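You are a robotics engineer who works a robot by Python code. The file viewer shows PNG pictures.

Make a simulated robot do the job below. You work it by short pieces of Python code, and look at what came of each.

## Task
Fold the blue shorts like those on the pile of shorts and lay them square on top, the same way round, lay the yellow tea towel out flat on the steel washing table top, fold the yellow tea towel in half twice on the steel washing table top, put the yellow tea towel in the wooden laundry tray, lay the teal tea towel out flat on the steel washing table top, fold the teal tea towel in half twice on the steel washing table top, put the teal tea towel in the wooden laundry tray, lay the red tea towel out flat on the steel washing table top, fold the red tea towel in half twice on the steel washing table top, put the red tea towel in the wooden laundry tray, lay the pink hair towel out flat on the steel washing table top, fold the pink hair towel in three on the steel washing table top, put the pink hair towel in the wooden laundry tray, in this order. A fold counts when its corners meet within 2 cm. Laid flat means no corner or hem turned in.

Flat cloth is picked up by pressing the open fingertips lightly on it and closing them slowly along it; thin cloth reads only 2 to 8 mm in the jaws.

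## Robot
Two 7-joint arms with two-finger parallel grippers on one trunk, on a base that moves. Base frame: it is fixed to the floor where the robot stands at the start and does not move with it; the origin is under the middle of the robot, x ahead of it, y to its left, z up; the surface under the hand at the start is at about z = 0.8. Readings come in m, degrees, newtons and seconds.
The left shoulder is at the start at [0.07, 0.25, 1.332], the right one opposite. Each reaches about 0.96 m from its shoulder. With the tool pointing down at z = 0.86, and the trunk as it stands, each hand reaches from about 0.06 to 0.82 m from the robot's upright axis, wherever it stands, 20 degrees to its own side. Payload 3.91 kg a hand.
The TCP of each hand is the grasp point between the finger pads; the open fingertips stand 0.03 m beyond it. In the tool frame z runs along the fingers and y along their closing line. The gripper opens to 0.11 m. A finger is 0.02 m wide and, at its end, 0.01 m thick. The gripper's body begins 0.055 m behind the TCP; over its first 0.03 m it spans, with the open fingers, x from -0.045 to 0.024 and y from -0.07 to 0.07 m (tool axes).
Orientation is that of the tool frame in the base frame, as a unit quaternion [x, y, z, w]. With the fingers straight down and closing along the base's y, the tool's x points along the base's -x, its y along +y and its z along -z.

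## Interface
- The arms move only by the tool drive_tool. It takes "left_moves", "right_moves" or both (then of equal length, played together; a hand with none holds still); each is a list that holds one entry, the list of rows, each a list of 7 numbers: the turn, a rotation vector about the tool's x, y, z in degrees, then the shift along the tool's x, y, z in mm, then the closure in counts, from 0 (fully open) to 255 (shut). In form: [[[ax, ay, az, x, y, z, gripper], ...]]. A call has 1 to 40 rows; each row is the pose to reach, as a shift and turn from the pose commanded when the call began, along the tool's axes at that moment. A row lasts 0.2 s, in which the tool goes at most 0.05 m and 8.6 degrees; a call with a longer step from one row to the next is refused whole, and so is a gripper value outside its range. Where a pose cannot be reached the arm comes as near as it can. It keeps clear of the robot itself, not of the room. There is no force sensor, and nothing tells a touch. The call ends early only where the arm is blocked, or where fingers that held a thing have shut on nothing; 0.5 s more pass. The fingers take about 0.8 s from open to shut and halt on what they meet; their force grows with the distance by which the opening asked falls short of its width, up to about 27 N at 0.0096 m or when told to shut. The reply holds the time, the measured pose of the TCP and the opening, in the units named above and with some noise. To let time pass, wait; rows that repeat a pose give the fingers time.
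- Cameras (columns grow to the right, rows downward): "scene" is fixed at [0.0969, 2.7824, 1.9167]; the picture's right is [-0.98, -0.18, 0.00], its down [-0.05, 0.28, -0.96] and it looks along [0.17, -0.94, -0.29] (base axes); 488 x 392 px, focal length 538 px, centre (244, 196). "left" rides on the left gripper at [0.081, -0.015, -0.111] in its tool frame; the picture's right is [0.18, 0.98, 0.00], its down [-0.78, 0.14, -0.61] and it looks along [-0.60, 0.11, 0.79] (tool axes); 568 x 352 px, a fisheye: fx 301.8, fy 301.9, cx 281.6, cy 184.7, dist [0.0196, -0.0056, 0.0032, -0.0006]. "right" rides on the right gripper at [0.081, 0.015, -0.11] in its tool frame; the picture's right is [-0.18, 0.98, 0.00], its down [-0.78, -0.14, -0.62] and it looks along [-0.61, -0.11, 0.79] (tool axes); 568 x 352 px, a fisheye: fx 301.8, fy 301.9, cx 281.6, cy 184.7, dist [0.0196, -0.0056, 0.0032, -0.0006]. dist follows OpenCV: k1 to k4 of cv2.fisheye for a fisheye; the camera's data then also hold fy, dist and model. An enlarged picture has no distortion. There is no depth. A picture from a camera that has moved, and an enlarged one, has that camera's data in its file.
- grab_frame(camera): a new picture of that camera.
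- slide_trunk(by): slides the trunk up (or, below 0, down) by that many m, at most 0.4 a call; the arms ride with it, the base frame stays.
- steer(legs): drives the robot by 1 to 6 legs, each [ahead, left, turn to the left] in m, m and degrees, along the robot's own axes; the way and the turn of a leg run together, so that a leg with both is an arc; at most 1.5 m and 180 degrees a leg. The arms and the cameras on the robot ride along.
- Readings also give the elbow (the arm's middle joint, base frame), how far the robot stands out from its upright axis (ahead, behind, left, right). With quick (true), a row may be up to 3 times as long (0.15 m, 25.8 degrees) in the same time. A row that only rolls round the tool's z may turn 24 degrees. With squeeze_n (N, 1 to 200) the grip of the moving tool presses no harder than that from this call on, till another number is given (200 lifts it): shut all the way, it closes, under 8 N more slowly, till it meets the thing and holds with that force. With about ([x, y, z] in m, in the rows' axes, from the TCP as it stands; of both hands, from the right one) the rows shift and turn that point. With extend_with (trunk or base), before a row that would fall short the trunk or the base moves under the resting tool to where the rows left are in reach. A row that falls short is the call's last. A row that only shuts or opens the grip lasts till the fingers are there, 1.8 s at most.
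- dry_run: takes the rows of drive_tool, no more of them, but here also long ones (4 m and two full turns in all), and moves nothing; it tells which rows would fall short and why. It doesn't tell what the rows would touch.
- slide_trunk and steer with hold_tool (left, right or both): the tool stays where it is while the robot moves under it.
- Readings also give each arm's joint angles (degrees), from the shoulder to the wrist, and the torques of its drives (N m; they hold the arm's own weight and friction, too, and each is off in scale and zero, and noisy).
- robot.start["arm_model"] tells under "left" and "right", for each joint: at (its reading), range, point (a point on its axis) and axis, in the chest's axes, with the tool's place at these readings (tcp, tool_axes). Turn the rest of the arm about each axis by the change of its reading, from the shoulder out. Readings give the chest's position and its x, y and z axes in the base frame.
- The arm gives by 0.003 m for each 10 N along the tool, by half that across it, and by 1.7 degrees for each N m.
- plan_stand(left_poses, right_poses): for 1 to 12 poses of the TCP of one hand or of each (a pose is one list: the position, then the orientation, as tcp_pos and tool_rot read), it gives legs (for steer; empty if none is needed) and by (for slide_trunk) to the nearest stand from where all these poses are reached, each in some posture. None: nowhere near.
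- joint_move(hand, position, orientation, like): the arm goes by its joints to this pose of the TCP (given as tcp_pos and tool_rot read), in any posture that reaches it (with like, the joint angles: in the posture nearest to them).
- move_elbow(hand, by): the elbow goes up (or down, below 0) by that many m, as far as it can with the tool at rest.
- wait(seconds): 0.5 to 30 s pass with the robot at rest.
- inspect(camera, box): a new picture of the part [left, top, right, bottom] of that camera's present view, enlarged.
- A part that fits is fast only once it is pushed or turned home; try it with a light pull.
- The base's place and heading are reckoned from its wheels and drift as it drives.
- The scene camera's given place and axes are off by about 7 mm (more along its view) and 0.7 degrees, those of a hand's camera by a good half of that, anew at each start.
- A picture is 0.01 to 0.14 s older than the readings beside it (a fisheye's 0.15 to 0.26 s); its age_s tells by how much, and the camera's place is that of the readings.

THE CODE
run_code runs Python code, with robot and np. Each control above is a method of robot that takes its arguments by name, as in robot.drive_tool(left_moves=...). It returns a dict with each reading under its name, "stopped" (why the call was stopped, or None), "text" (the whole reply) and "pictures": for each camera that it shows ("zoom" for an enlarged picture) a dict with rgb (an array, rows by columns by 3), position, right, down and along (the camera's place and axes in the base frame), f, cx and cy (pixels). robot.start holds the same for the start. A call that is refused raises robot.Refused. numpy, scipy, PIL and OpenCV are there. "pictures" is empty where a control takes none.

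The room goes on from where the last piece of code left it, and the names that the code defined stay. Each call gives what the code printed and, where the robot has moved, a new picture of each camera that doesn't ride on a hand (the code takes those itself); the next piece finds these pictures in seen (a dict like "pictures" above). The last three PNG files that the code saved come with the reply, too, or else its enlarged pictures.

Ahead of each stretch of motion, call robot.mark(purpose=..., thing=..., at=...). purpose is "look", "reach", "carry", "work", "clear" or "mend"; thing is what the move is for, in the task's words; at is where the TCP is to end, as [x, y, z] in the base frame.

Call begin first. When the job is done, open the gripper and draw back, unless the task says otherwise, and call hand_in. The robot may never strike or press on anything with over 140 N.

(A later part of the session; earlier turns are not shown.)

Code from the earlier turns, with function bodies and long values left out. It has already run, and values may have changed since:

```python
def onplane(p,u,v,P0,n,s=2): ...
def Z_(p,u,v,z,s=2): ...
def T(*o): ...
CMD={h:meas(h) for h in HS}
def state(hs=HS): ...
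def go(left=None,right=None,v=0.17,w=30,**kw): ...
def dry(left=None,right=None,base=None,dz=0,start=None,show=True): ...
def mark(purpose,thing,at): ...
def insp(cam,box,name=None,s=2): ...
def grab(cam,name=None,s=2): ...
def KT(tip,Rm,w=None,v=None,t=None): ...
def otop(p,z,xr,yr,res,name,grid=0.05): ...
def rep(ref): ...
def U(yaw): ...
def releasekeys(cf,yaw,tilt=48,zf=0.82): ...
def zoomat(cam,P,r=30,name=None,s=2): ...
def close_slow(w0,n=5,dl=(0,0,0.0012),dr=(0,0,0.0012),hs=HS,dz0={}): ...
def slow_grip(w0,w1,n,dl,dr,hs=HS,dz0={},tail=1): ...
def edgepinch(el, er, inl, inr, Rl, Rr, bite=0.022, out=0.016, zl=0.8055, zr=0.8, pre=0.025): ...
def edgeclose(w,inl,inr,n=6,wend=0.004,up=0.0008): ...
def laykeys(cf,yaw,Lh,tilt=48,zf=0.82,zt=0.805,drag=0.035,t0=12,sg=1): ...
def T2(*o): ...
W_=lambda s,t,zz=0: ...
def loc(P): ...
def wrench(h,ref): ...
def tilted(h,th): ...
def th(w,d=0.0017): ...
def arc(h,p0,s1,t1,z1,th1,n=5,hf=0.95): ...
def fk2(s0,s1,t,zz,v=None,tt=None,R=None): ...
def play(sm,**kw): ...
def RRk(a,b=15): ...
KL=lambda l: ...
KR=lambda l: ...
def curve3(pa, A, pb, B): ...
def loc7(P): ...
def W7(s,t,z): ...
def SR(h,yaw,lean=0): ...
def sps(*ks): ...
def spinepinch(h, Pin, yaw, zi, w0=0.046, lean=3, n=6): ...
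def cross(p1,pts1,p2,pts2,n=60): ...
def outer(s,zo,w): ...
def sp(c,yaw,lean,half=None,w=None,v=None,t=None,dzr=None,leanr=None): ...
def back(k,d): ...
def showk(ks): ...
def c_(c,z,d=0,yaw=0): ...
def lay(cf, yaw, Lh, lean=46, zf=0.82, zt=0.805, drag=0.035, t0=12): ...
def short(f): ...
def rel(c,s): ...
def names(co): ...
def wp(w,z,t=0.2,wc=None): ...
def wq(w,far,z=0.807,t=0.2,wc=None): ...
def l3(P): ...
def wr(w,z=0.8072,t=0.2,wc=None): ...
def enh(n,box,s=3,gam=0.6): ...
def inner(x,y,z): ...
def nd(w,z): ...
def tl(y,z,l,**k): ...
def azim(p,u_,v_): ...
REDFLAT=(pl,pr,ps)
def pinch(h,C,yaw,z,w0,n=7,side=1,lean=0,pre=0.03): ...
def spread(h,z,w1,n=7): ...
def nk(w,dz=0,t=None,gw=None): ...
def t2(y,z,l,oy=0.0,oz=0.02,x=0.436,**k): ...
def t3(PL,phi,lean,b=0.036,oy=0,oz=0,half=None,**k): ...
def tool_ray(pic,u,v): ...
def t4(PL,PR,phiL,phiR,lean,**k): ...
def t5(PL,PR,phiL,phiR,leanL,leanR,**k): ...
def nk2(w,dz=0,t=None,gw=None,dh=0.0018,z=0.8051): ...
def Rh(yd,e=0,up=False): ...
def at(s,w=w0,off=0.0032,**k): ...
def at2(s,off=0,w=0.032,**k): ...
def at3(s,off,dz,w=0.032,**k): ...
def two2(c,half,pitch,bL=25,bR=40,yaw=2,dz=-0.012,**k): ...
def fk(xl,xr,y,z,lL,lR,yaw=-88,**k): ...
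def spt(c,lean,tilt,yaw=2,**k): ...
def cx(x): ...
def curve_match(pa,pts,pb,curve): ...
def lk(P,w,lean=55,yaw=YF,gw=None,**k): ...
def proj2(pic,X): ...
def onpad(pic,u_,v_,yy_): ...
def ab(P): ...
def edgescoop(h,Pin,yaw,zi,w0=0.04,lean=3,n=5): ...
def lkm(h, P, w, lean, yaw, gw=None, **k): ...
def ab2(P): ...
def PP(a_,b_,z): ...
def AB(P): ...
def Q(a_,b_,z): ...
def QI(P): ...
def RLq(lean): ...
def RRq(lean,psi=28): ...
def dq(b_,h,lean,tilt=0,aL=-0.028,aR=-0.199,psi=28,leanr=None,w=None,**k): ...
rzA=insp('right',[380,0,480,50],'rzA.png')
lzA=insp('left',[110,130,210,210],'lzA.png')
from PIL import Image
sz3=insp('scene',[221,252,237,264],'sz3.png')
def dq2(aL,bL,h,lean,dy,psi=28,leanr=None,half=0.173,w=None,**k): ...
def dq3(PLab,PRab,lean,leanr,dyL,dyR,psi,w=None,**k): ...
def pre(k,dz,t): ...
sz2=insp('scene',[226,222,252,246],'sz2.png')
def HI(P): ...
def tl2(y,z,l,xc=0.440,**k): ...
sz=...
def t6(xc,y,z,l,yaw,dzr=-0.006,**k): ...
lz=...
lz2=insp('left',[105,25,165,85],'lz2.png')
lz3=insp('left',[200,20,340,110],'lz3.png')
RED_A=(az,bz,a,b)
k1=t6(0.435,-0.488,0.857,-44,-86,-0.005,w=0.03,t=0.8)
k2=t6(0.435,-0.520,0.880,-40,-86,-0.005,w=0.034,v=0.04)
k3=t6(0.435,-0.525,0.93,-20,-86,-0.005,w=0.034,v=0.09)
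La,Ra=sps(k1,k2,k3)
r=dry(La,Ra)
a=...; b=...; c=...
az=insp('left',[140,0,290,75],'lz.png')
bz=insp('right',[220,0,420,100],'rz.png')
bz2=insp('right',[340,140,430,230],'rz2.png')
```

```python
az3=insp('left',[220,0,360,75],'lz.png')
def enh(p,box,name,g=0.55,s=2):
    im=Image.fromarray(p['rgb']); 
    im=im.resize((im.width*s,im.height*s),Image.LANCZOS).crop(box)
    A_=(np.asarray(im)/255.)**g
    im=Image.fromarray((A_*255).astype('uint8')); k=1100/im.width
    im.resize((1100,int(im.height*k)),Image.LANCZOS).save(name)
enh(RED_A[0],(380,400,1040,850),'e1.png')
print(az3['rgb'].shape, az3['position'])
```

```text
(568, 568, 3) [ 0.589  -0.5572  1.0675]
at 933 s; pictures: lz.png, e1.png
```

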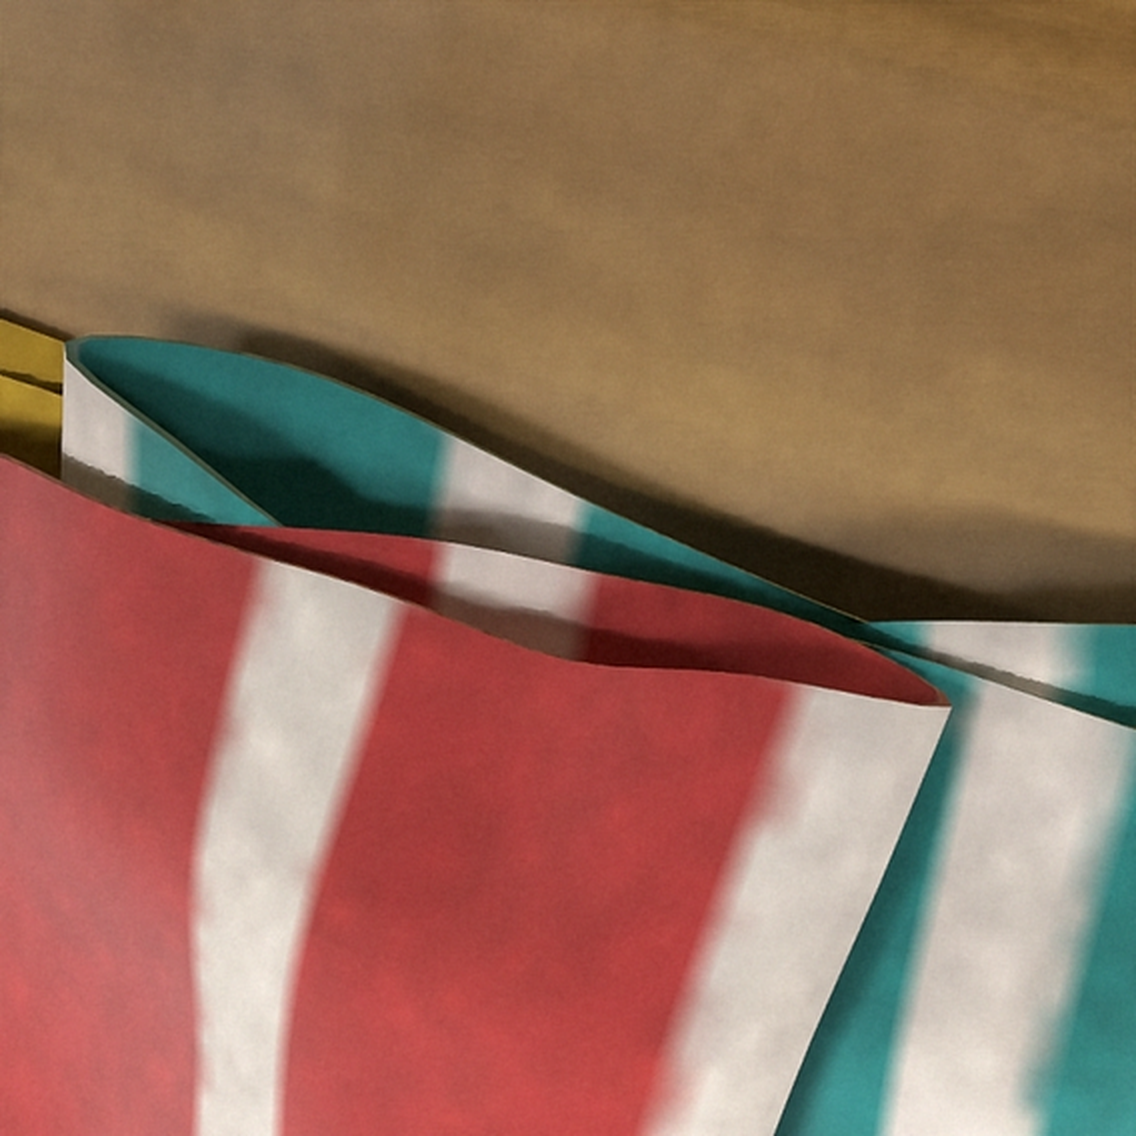

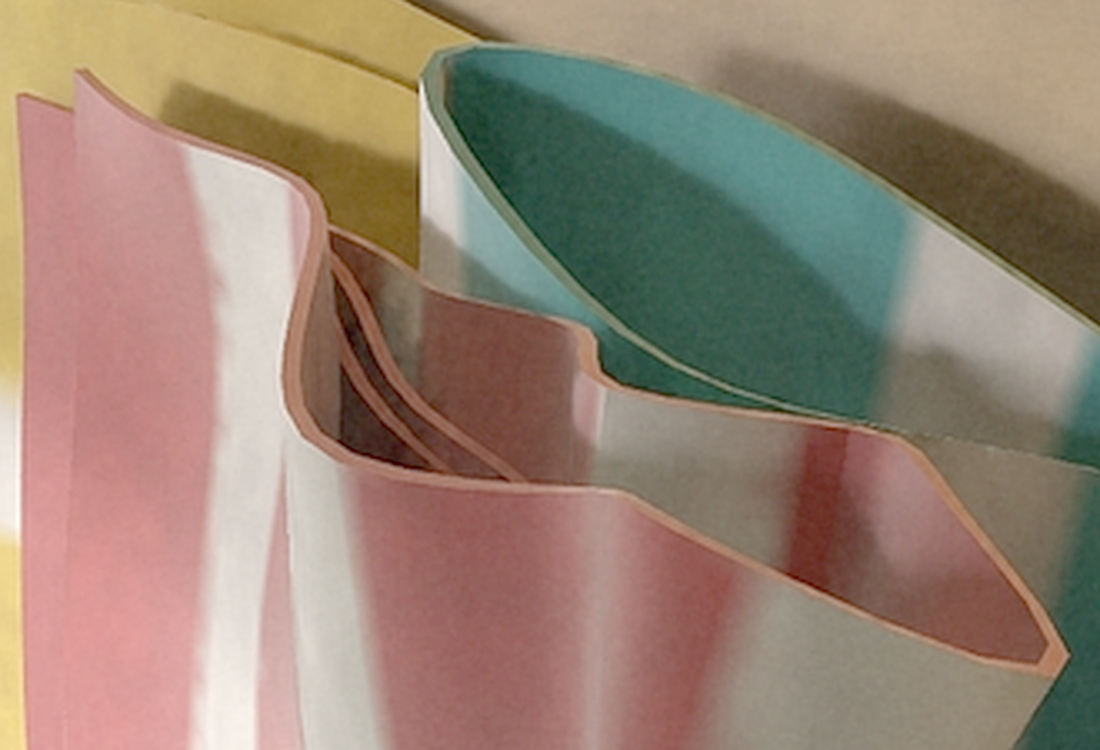

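```python
for nm,(u_,v_),zs in [('L4 s2a',(440,541),(0.834,0.842)),('L4 s2b',(597,573),(0.834,0.842)),('L1 s2a',(258,560),(0.846,0.854)),('L1 s2b',(408,602),(0.846,0.854)),('s3a',(790,688),(0.84,0.848)),('apex',(950,706),(0.836,0.844))]:
    print(nm,[np.round(Z_(az3,u_,v_,z),4) for z in zs])
for nm,(u_,v_),zs in [('L1 s1a',(510,484),(0.83,0.836)),('L1 s1b',(615,503),(0.833,0.84))]:
    print(nm,[np.round(Z_(az,u_,v_,z),4) for z in zs])
pics=[]
for k_,v_ in list(globals().items()):
    if isinstance(v_,dict) and 'rgb' in v_ and 'st' in v_:
        try: pics.append((round(v_['st'].get('time',v_['st'].get('t',0)),0),k_,v_.get('cam'),np.round(v_['position'],2).tolist()))
        except Exception as ex: pass
pics.sort(key=lambda x:x[0])
for p_ in pics[-70:]: print(p_)
```

```text
L4 s2a [array([ 0.5334, -0.4679,  0.834 ]), array([ 0.5349, -0.4707,  0.842 ])]
L4 s2b [array([ 0.5355, -0.485 ,  0.834 ]), array([ 0.5368, -0.4872,  0.842 ])]
L1 s2a [array([ 0.5284, -0.4536,  0.846 ]), array([ 0.5301, -0.4571,  0.854 ])]
L1 s2b [array([ 0.5295, -0.4701,  0.846 ]), array([ 0.5311, -0.473 ,  0.854 ])]
s3a [array([ 0.5326, -0.5086,  0.84  ]), array([ 0.5341, -0.51  ,  0.848 ])]
apex [array([ 0.5351, -0.5237,  0.836 ]), array([ 0.5365, -0.5246,  0.844 ])]
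L1 s1a [array([ 0.524, -0.396,  0.83 ]), array([ 0.5253, -0.3999,  0.836 ])]
L1 s1b [array([ 0.5267, -0.4128,  0.833 ]), array([ 0.5281, -0.4169,  0.84  ])]
at 933 s; pictures: none, as the robot has not moved
```

```python
print(type(az3['st']), list(az3['st'].keys())[:30] if isinstance(az3['st'],dict) else az3['st'])
def ptime(v_):
    s_=v_.get('st')
    if isinstance(s_,dict):
        for kk in s_:
            if 'time' in kk or kk=='t': return s_[kk]
    return -1
pics=[]
for k_,v_ in list(globals().items()):
    if isinstance(v_,dict) and 'rgb' in v_:
        pics.append((float(ptime(v_)),k_,v_.get('cam'),np.round(v_['position'],2).tolist(),v_['rgb'].shape[:2]))
    elif isinstance(v_,(tuple,list)) and len(v_)>0 and isinstance(v_[0],dict) and 'rgb' in v_[0]:
        for i_,w_ in enumerate(v_):
            if isinstance(w_,dict) and 'rgb' in w_: pics.append((float(ptime(w_)),f'{k_}[{i_}]',w_.get('cam'),np.round(w_['position'],2).tolist(),w_['rgb'].shape[:2]))
pics.sort(key=lambda x:x[0])
print(len(pics))
for p_ in pics[-90:]: print(p_)
```

```text
<class 'int'> 10
95
(-1.0, 'z2', 'scene', [0.1, 2.78, 1.92], (392, 488))
(-1.0, 'z3', 'scene', [0.1, 2.78, 1.92], (392, 488))
(-1.0, 'z4', 'scene', [0.1, 2.78, 1.92], (392, 488))
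(-1.0, 'z5', 'left', [0.3, 0.17, 1.52], (568, 568))
(-1.0, 'z6', 'right', [0.41, -0.1, 1.49], (568, 568))
(-1.0, 'c', 'scene', [0.1, 2.78, 1.92], (392, 488))
(-1.0, 'z7', 'scene', [0.1, 2.78, 1.92], (392, 488))
(-1.0, 'z8', 'scene', [0.1, 2.78, 1.92], (392, 488))
(-1.0, 'z9', 'right', [0.41, -0.1, 1.49], (568, 568))
(-1.0, 'za', 'left', [0.43, 0.37, 1.0], (568, 568))
(-1.0, 'zb', 'left', [0.38, 0.37, 1.01], (568, 568))
(-1.0, 'zc', 'scene', [0.1, 2.78, 1.92], (392, 488))
(-1.0, 'a', 'left', [0.59, -0.56, 1.07], (352, 568))
(-1.0, 'b', 'right', [0.3, -0.58, 1.06], (352, 568))
(-1.0, 'y1', 'left', [0.34, 0.36, 1.44], (568, 568))
(-1.0, 'y2', 'right', [0.29, 0.08, 1.41], (568, 568))
(-1.0, 'y3', 'left', [0.31, 0.27, 1.19], (568, 568))
(-1.0, 'y4', 'right', [0.37, -0.15, 1.19], (568, 568))
(-1.0, 'y5', 'scene', [0.1, 2.78, 1.92], (392, 488))
(-1.0, 'l', 'left', [0.58, -0.36, 1.02], (352, 568))
(-1.0, 'l2', 'left', [0.54, 0.15, 1.06], (352, 568))
(-1.0, 'y6', 'left', [0.64, 0.26, 1.09], (568, 568))
(-1.0, 'y7', 'scene', [0.1, 2.78, 1.92], (392, 488))
(-1.0, 'y8', 'right', [0.54, 0.72, 1.08], (568, 568))
(-1.0, 'y6_', 'left', [0.48, 0.34, 1.09], (352, 568))
(-1.0, 'pa', 'left', [0.68, 0.19, 0.92], (352, 568))
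(-1.0, 'pb', 'right', [0.7, -0.2, 0.91], (352, 568))
(-1.0, 'pl', 'left', [0.62, 0.06, 1.11], (352, 568))
(-1.0, 'pr', 'right', [0.29, 0.05, 1.14], (352, 568))
(-1.0, 'zl', 'left', [0.66, 0.35, 0.96], (568, 568))
(-1.0, 'zr', 'right', [0.38, 0.05, 1.01], (568, 568))
(-1.0, 'z0', 'scene', [0.1, 2.78, 1.92], (392, 488))
(-1.0, 'RR0', 'right', [0.51, 0.46, 0.98], (352, 568))
(-1.0, 'p0', 'left', [0.48, 0.41, 1.09], (352, 568))
(-1.0, 'zr2', 'right', [0.43, -0.03, 1.03], (568, 568))
(-1.0, 'zs2', 'scene', [0.1, 2.78, 1.92], (392, 488))
(-1.0, 'zs3', 'scene', [0.1, 2.78, 1.92], (392, 488))
(-1.0, 'PINK_L', 'left', [0.5, -0.28, 1.22], (352, 568))
(-1.0, 'PINK_R', 'right', [0.5, -0.58, 1.22], (352, 568))
(-1.0, 'pkl', 'left', [0.5, -0.28, 1.22], (568, 568))
(-1.0, 'pkr', 'right', [0.5, -0.58, 1.22], (568, 568))
(-1.0, 'PL0', 'left', [0.52, 0.62, 0.98], (352, 568))
(-1.0, 'pz', 'left', [0.61, 0.24, 1.08], (568, 568))
(-1.0, 'pz2', 'right', [0.29, 0.24, 1.0], (568, 568))
(-1.0, 'ps', 'scene', [0.1, 2.78, 1.92], (392, 488))
(-1.0, 'PK2L', 'left', [0.49, -0.26, 1.23], (352, 568))
(-1.0, 'PK2R', 'right', [0.51, -0.57, 1.22], (352, 568))
(-1.0, 'PK2Lz', 'left', [0.49, -0.26, 1.23], (568, 568))
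(-1.0, 'PK2Rz', 'right', [0.51, -0.57, 1.22], (568, 568))
(-1.0, 'TRAY2L', 'left', [0.6, -0.39, 1.1], (352, 568))
(-1.0, 'TRAY2R', 'right', [0.3, -0.4, 1.09], (352, 568))
(-1.0, 'RL0', 'left', [0.5, 1.0, 0.98], (352, 568))
(-1.0, 'REDFLAT[0]', 'left', [0.48, 0.41, 1.09], (352, 568))
(-1.0, 'REDFLAT[1]', 'right', [0.49, -0.03, 1.08], (352, 568))
(-1.0, 'REDFLAT[2]', 'scene', [0.1, 2.78, 1.92], (392, 488))
(-1.0, 'F1[0]', 'left', [0.64, 0.21, 1.06], (352, 568))
(-1.0, 'F1[1]', 'right', [0.3, 0.2, 1.06], (352, 568))
(-1.0, 'F1[2]', 'scene', [0.1, 2.78, 1.92], (392, 488))
(-1.0, 'ps2', 'scene', [0.1, 2.78, 1.92], (392, 488))
(-1.0, 's', 'scene', [0.1, 2.78, 1.92], (392, 488))
(-1.0, 'lz', 'left', [0.58, -0.36, 1.02], (568, 568))
(-1.0, 'sz', 'scene', [0.1, 2.78, 1.92], (392, 488))
(-1.0, 'rz', 'right', [0.29, -0.38, 1.02], (568, 568))
(-1.0, 'z_', None, [0.64, 0.13, 1.09], (568, 568))
(-1.0, 's2', 'scene', [0.1, 2.78, 1.92], (392, 488))
(-1.0, 'lz2', 'left', [0.58, -0.36, 1.02], (568, 568))
(-1.0, 'pic', 'right', [0.31, 0.27, 1.05], (352, 568))
(-1.0, 'sz2', 'scene', [0.1, 2.78, 1.92], (392, 488))
(-1.0, 'rz2', 'right', [0.26, -0.02, 0.94], (568, 568))
(-1.0, 'szo', 'scene', [0.1, 2.78, 1.92], (392, 488))
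(-1.0, 'szA', 'scene', [0.1, 2.78, 1.92], (392, 488))
(-1.0, 'rzA', 'right', [0.27, 0.04, 1.03], (568, 568))
(-1.0, 'lzA', 'left', [0.64, 0.13, 1.09], (568, 568))
(-1.0, 'sz3', 'scene', [0.1, 2.78, 1.92], (392, 488))
(-1.0, 'l0', 'left', [0.64, 0.32, 0.92], (352, 568))
(-1.0, 'r0', 'right', [0.25, 0.25, 0.86], (352, 568))
(-1.0, 'TR_L', 'left', [0.61, -0.35, 1.21], (352, 568))
(-1.0, 'TR_R', 'right', [0.32, -0.35, 1.2], (352, 568))
(-1.0, 'lz3', 'left', [0.58, -0.36, 1.02], (568, 568))
(-1.0, 'az', 'left', [0.59, -0.56, 1.07], (568, 568))
(-1.0, 'bz', 'right', [0.3, -0.58, 1.06], (568, 568))
(-1.0, 'RED_A[0]', 'left', [0.59, -0.57, 0.97], (568, 568))
(-1.0, 'RED_A[1]', 'right', [0.3, -0.59, 0.96], (568, 568))
(-1.0, 'RED_A[2]', 'left', [0.59, -0.57, 0.97], (352, 568))
(-1.0, 'RED_A[3]', 'right', [0.3, -0.59, 0.96], (352, 568))
(-1.0, 'RB_[0]', 'left', [0.59, -0.56, 1.07], (352, 568))
(-1.0, 'RB_[1]', 'right', [0.3, -0.58, 1.06], (352, 568))
(-1.0, 'bz2', 'right', [0.3, -0.58, 1.06], (568, 568))
(-1.0, 'az2', 'left', [0.59, -0.56, 1.07], (568, 568))
(-1.0, 'az3', 'left', [0.59, -0.56, 1.07], (568, 568))
at 933 s; pictures: none, as the robot has not moved
```

```python
def montage(ps,name,s=1):
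    ims=[Image.fromarray(p['rgb']) for p in ps]
    W_=sum(i.width for i in ims); H_=max(i.height for i in ims)
    M_=Image.new('RGB',(W_,H_)); x_=0
    for i in ims: M_.paste(i,(x_,0)); x_+=i.width
    M_.resize((int(W_*s),int(H_*s)),Image.LANCZOS).save(name)
montage([lzA,rzA],'m1.png',1.3); montage([lz,lz2,lz3],'m2.png',1.0); montage([sz,sz2,sz3],'m3.png',1.1)
import glob,os
fs=sorted(glob.glob('*.png'),key=os.path.getmtime); print(fs[-40:])
```

```text
['zr.png', 'zs3.png', 'zb.png', 'zc.png', 'za.png', 'zs.png', 'zl.png', 'z0.png', 'pk2l.png', 'pk2r.png', 'z2.png', 'z.png', 'lz0.png', 's2.png', 'l0.png', 'r0.png', 'o.png', 'tmp.png', 'szA.png', 'rzA.png', 'lzA.png', 'e.png', 'e0.png', 'sz3.png', 'sz2.png', 'o1.png', 'o2.png', 'sz.png', 'lz3.png', 'l.png', 'r.png', 's.png', 'rz.png', 'rz2.png', 'lz2.png', 'lz.png', 'e1.png', 'm1.png', 'm2.png', 'm3.png']
at 933 s; pictures: m1.png, m2.png, m3.png
```

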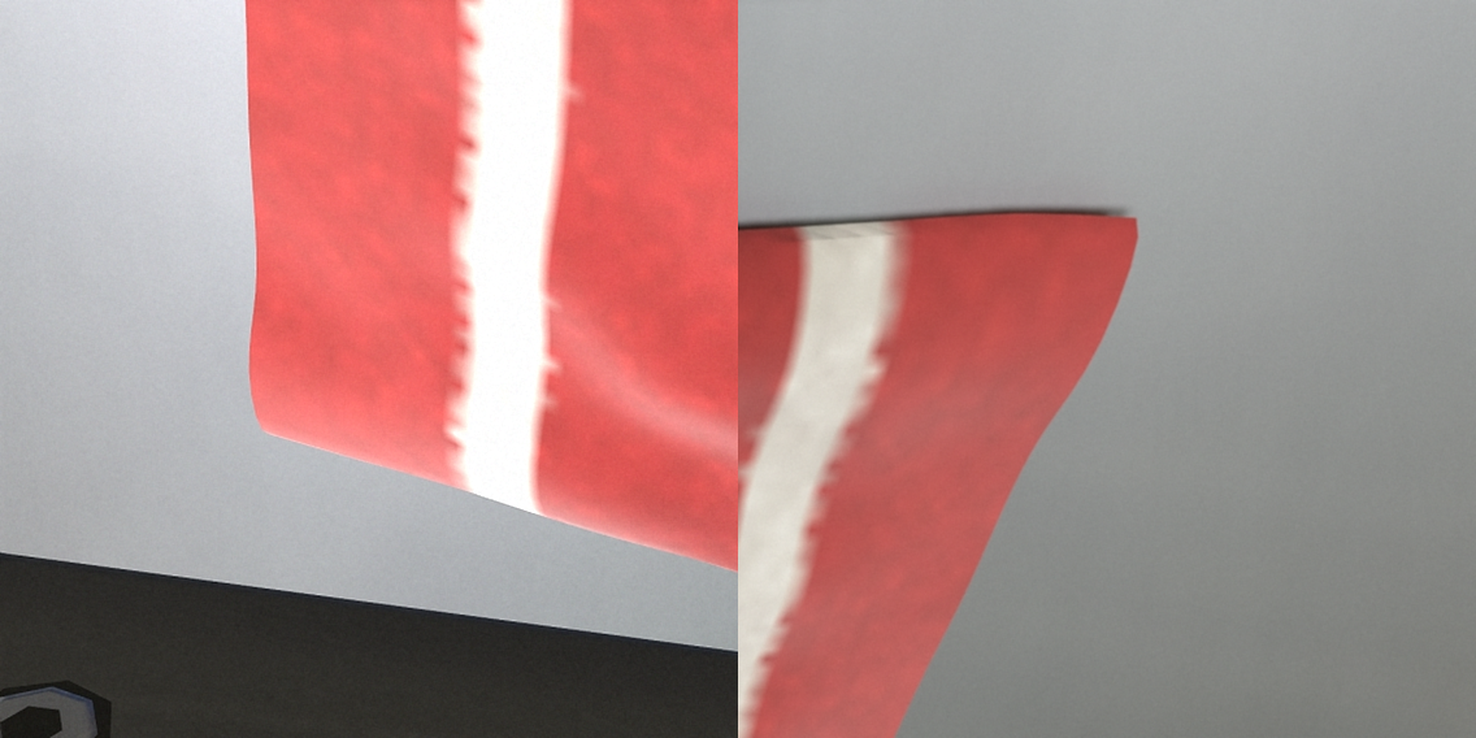

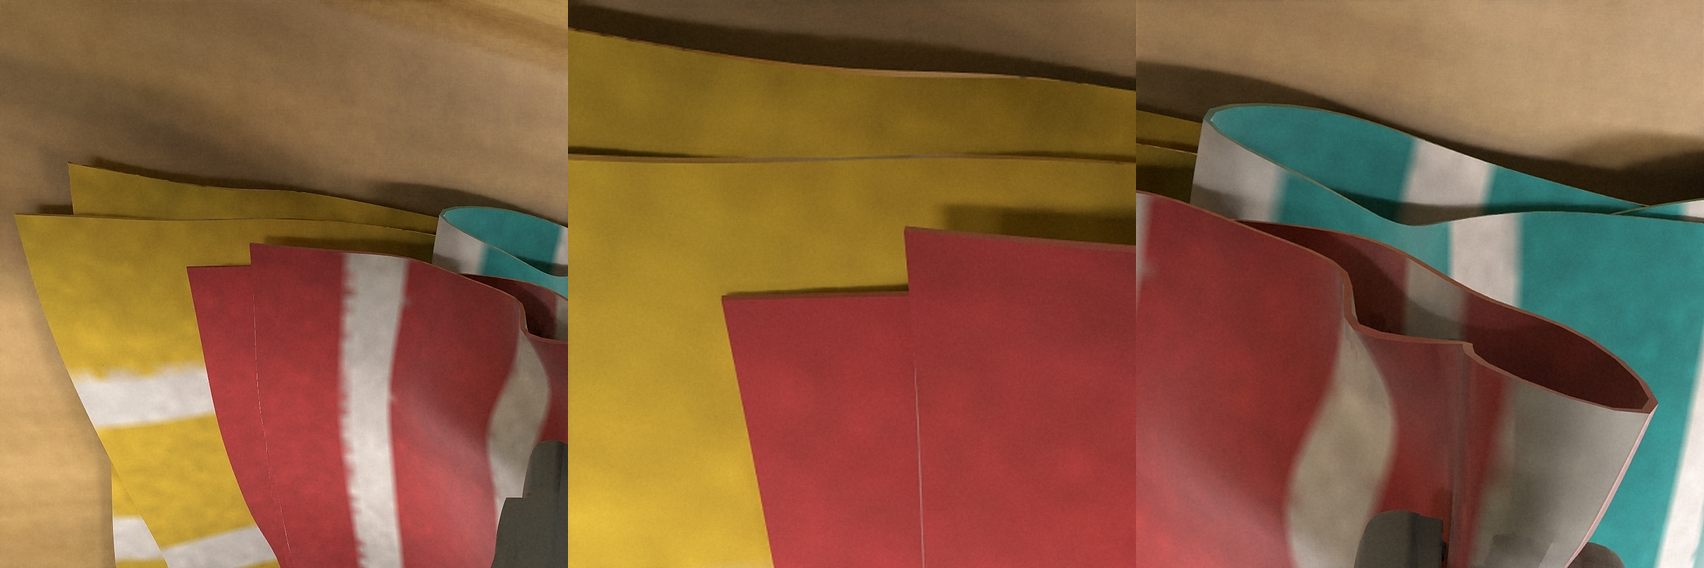

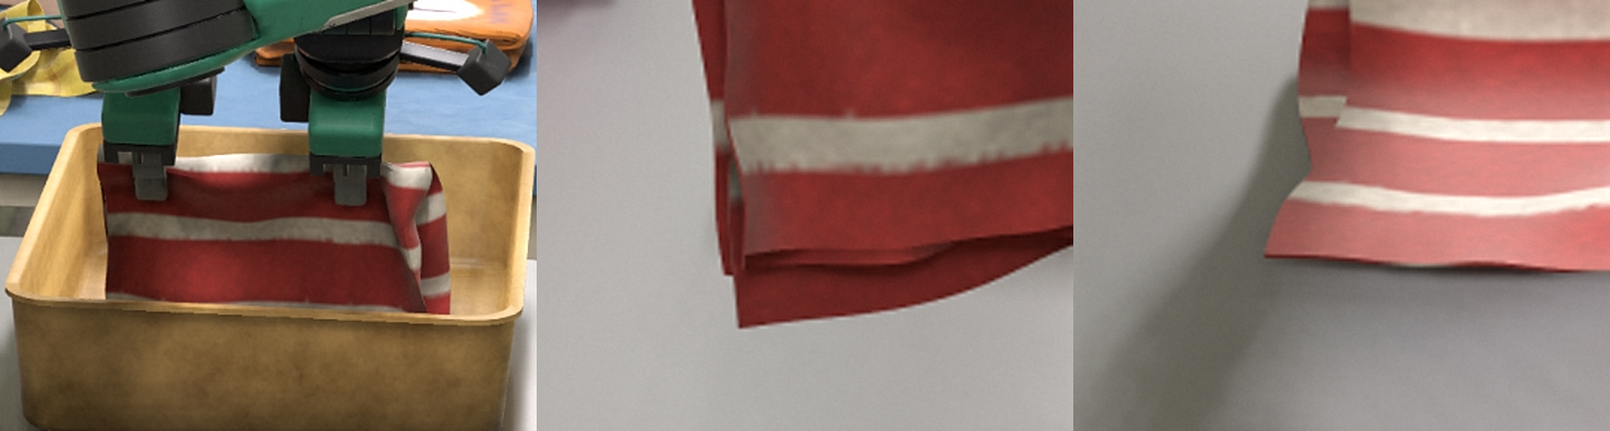

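```python
otop(REDFLAT[0],0.807,(0.2,0.8),(-0.05,0.45),0.0005,'o1.png',grid=0.05)
otop(REDFLAT[1],0.807,(0.2,0.8),(-0.05,0.45),0.0005,'o2.png',grid=0.05)
```

```text
at 933 s; pictures: o1.png, o2.png
```

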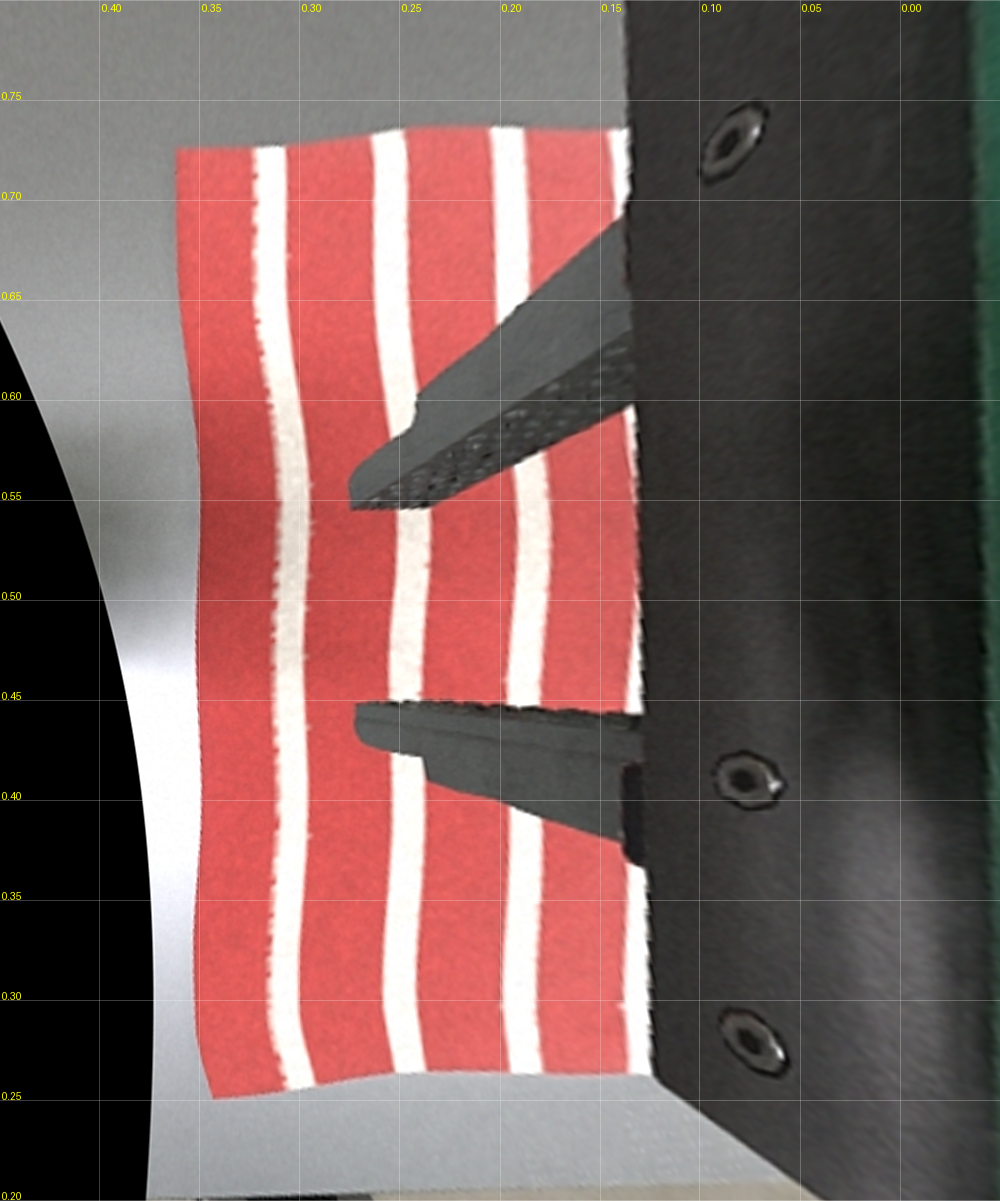

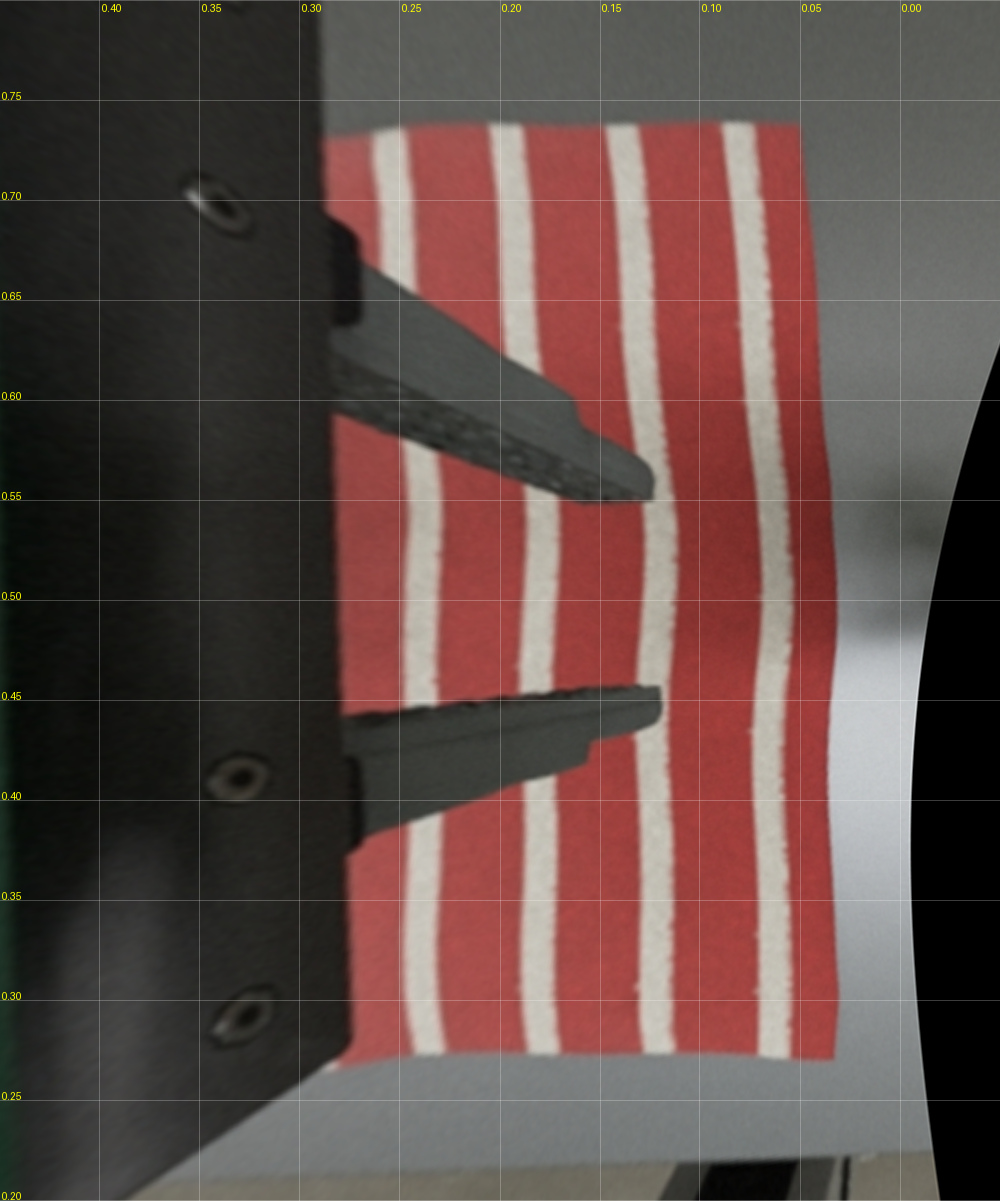

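```python
cs=insp('scene',[268,200,298,224],'s.png')
print('yellow closed',Z_(bz,1015,700,0.826),Z_(bz,1094,740,0.818), T((bz,1015,700),(RED_A[1],926,679)),T((bz,1094,740),(RED_A[1],998,710)))
for nm,(u_,v_) in [('tuft',(100,650)),('s3 closed a',(245,552)),('s3 closed b',(140,600)),('spine1',(215,780)),('spine2',(240,950)),('s3 in',(312,700)),('s4',(545,425)),('s4 valley',(510,650))]:
    print(nm,[np.round(Z_(bz,u_,v_,z),3) for z in (0.83,0.845,0.86)])
```

```text
yellow closed [ 0.3727 -0.3538  0.826 ] [ 0.3881 -0.3236  0.818 ] (array([ 0.3764, -0.3431,  0.8146]), [0.0005, 0.0005]) (array([ 0.3861, -0.3272,  0.8217]), [0.0004, 0.0004])
tuft [array([ 0.331, -0.533,  0.83 ]), array([ 0.328, -0.535,  0.845]), array([ 0.325, -0.538,  0.86 ])]
s3 closed a [array([ 0.322, -0.508,  0.83 ]), array([ 0.319, -0.512,  0.845]), array([ 0.317, -0.516,  0.86 ])]
s3 closed b [array([ 0.325, -0.525,  0.83 ]), array([ 0.323, -0.528,  0.845]), array([ 0.32 , -0.531,  0.86 ])]
spine1 [array([ 0.354, -0.518,  0.83 ]), array([ 0.349, -0.522,  0.845]), array([ 0.345, -0.525,  0.86 ])]
spine2 [array([ 0.383, -0.519,  0.83 ]), array([ 0.377, -0.522,  0.845]), array([ 0.37 , -0.526,  0.86 ])]
s3 in [array([ 0.344, -0.5  ,  0.83 ]), array([ 0.341, -0.505,  0.845]), array([ 0.337, -0.509,  0.86 ])]
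s4 [array([ 0.312, -0.457,  0.83 ]), array([ 0.31 , -0.465,  0.845]), array([ 0.309, -0.472,  0.86 ])]
s4 valley [array([ 0.343, -0.465,  0.83 ]), array([ 0.34 , -0.472,  0.845]), array([ 0.336, -0.479,  0.86 ])]
at 933 s; pictures: s.png
```

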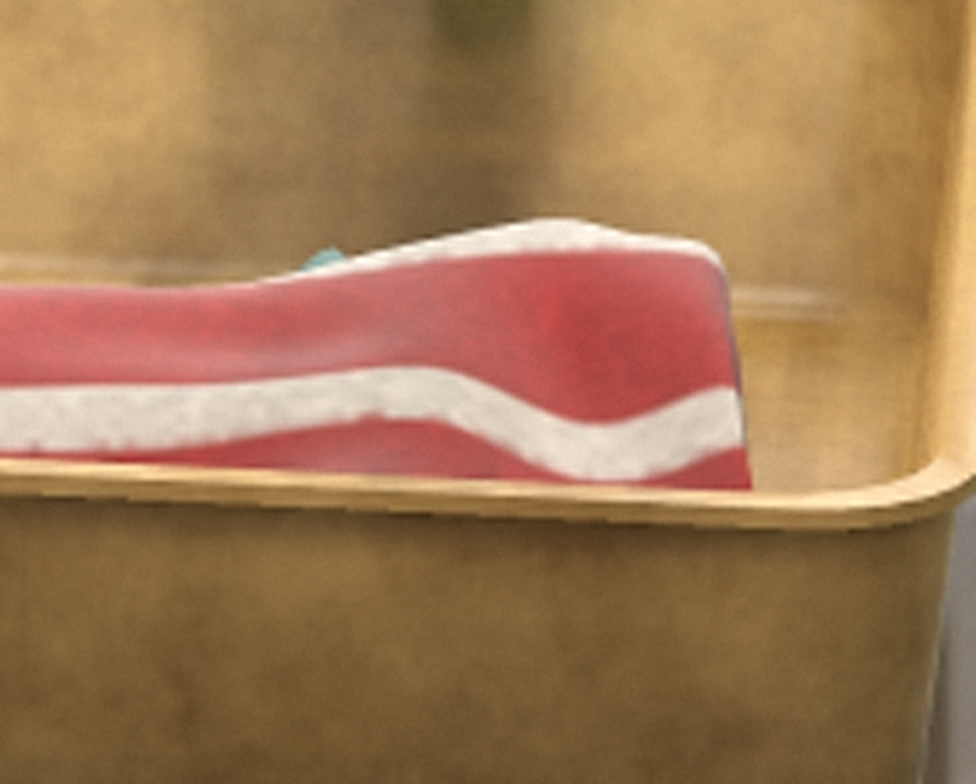

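```python
pL,RL_=CMD['left']; pR,RR_=CMD['right']
# front (+y) fingertip of each hand
for h,(u_,v_) in (('left',(327,319)),('right',(580,327))):
    p_,R_=CMD[h]; yv=R_[:,1]*np.sign(R_[1,1]); f_=p_+0.03*R_[:,2]+yv*0.0164
    print(h,np.round(f_,4),np.round(onplane(c,u_,v_,f_,np.array([0,1.,0])),4))
for nm,(u_,v_,y_) in [('peak',(560,220,-0.523)),('s3 edge',(600,253,-0.508)),('closed',(715,255,-0.515)),('s4 valley',(605,452,-0.468)),('s4 closed',(735,415,-0.466)),('s4 hump',(410,392,-0.465)),('teal tip',(330,250,-0.57))]:
    print(nm,np.round(onplane(cs,u_,v_,[0,y_,0],np.array([0,1.,0])),4))
```

```text
left [ 0.4994 -0.505   0.9356] [ 0.5055 -0.505   0.9295]
right [ 0.3685 -0.5142  0.9306] [ 0.3714 -0.5142  0.9284]
peak [ 0.3539 -0.523   0.8624]
s3 edge [ 0.3446 -0.508   0.8607]
closed [ 0.322  -0.515   0.8591]
s4 valley [ 0.3397 -0.468   0.832 ]
s4 closed [ 0.314  -0.466   0.8417]
s4 hump [ 0.3785 -0.465   0.8436]
teal tip [ 0.4046 -0.57    0.8387]
at 933 s; pictures: none, as the robot has not moved
```

```python
def rk(x,y,z,lean,w,yaw=-86,**k): return KT(np.array([x,y,z]),SR('right',yaw,lean),w=w,**k)
Ra=[rk(0.338,-0.527,0.885,2,0.056,v=0.09),rk(0.336,-0.527,0.843,3,0.056,v=0.05)]
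Rb2=[rk(0.336,-0.537,0.843,3,0.022,t=1.6)]
r=dry(None,Ra+Rb2); print(r['text'][:300])
if 'every row' in r['text']:
    mark('mend','red tea towel',[0.336,-0.527,0.873])
    go(None,Ra,v=0.09,w=25); state()
    a=grab('left'); b=grab('right','r.png'); az2=insp('left',[150,150,220,220],'lz2.png'); cs=insp('scene',[268,200,298,224],'s.png')
```

```text
16 rows: every row is in reach
every row is in reach
left p [ 0.5014 -0.5319  0.9577] dev mm [ 0.2 -1.3 -0.5] rot 0.5 w 0.0328 q [  86.   -2. -105.   71.   92.  -95.  -84.] elb [ 0.51 -0.24  1.24]
right p [ 0.3356 -0.5276  0.8725] dev mm [-0.2 -2.2 -0.5] rot 0.5 w 0.0566 q [  83.   30. -118.  120.   66.  -69.   73.] elb [ 0.24 -0.84  1.22]
t 934.8 chest [-0.0052, -0.293, 1.2712] base [-0.0104, -0.2882, -20.0]
at 935 s; pictures: scene, r.png, lz2.png, s.png
```

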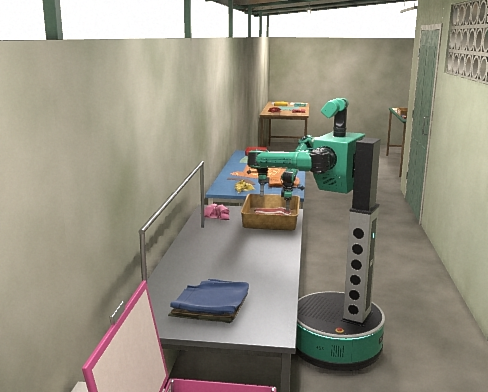

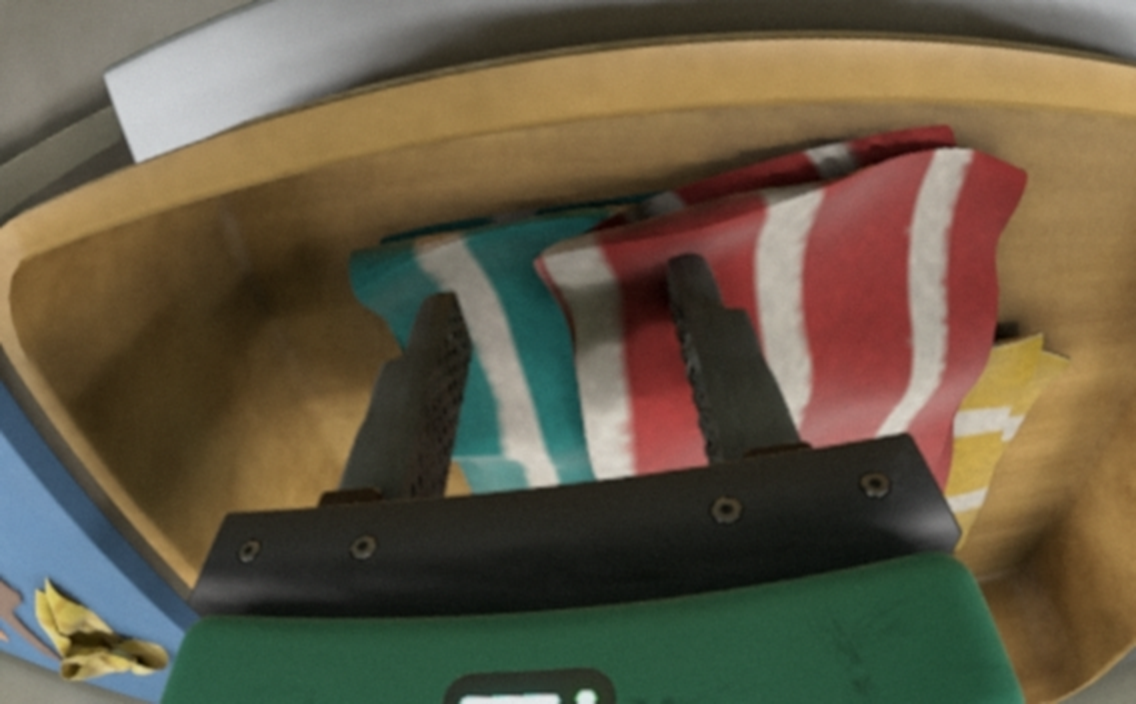

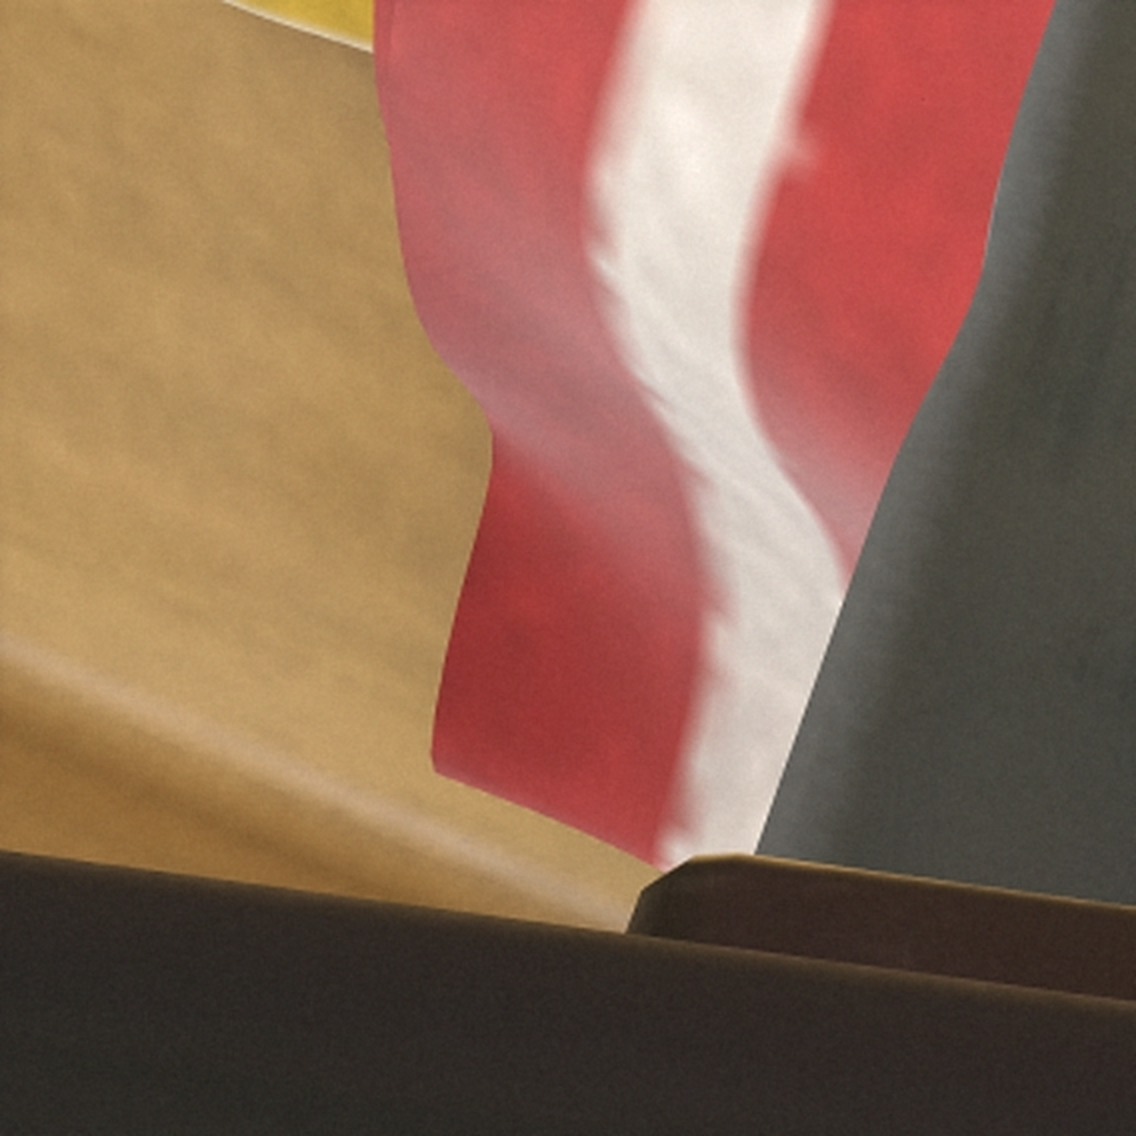

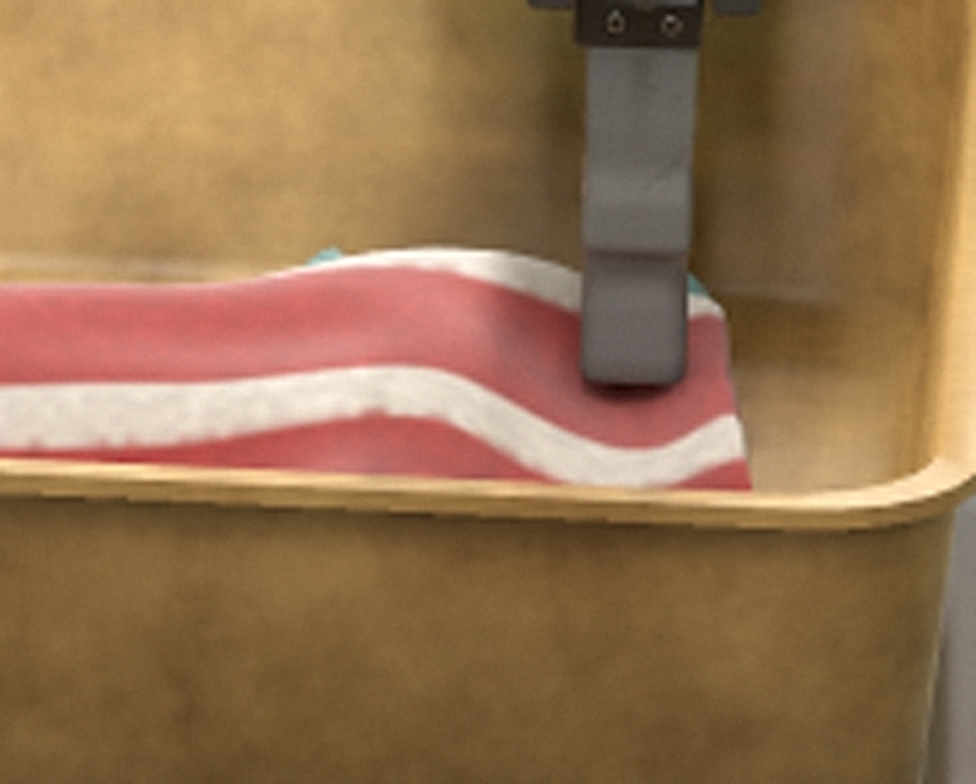

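```python
b0=b
print('before A',Z_(b,948,126,0.815),'B',Z_(b,1026,174,0.832))
mark('mend','red tea towel',[0.336,-0.535,0.873])
go(None,[rk(0.336,-0.535,0.843,3,0.036,t=1.2)]); state()
b=grab('right','r.png'); az2=insp('left',[150,150,220,220],'lz2.png'); cs=insp('scene',[268,200,298,224],'s.png')
```

```text
before A [ 0.2953 -0.4084  0.815 ] B [ 0.3035 -0.3873  0.832 ]
left p [ 0.5014 -0.5319  0.9577] dev mm [ 0.2 -1.3 -0.5] rot 0.5 w 0.0328 q [  86.   -2. -105.   71.   92.  -95.  -84.] elb [ 0.5  -0.24  1.24]
right p [ 0.3362 -0.5353  0.8726] dev mm [ 0.3 -1.9 -0.4] rot 0.4 w 0.0355 q [  83.   31. -118.  120.   66.  -69.   72.] elb [ 0.23 -0.85  1.22]
t 936.6 chest [-0.0053, -0.2929, 1.2712] base [-0.0104, -0.2882, -20.0]
at 937 s; pictures: scene, r.png, lz2.png, s.png
```

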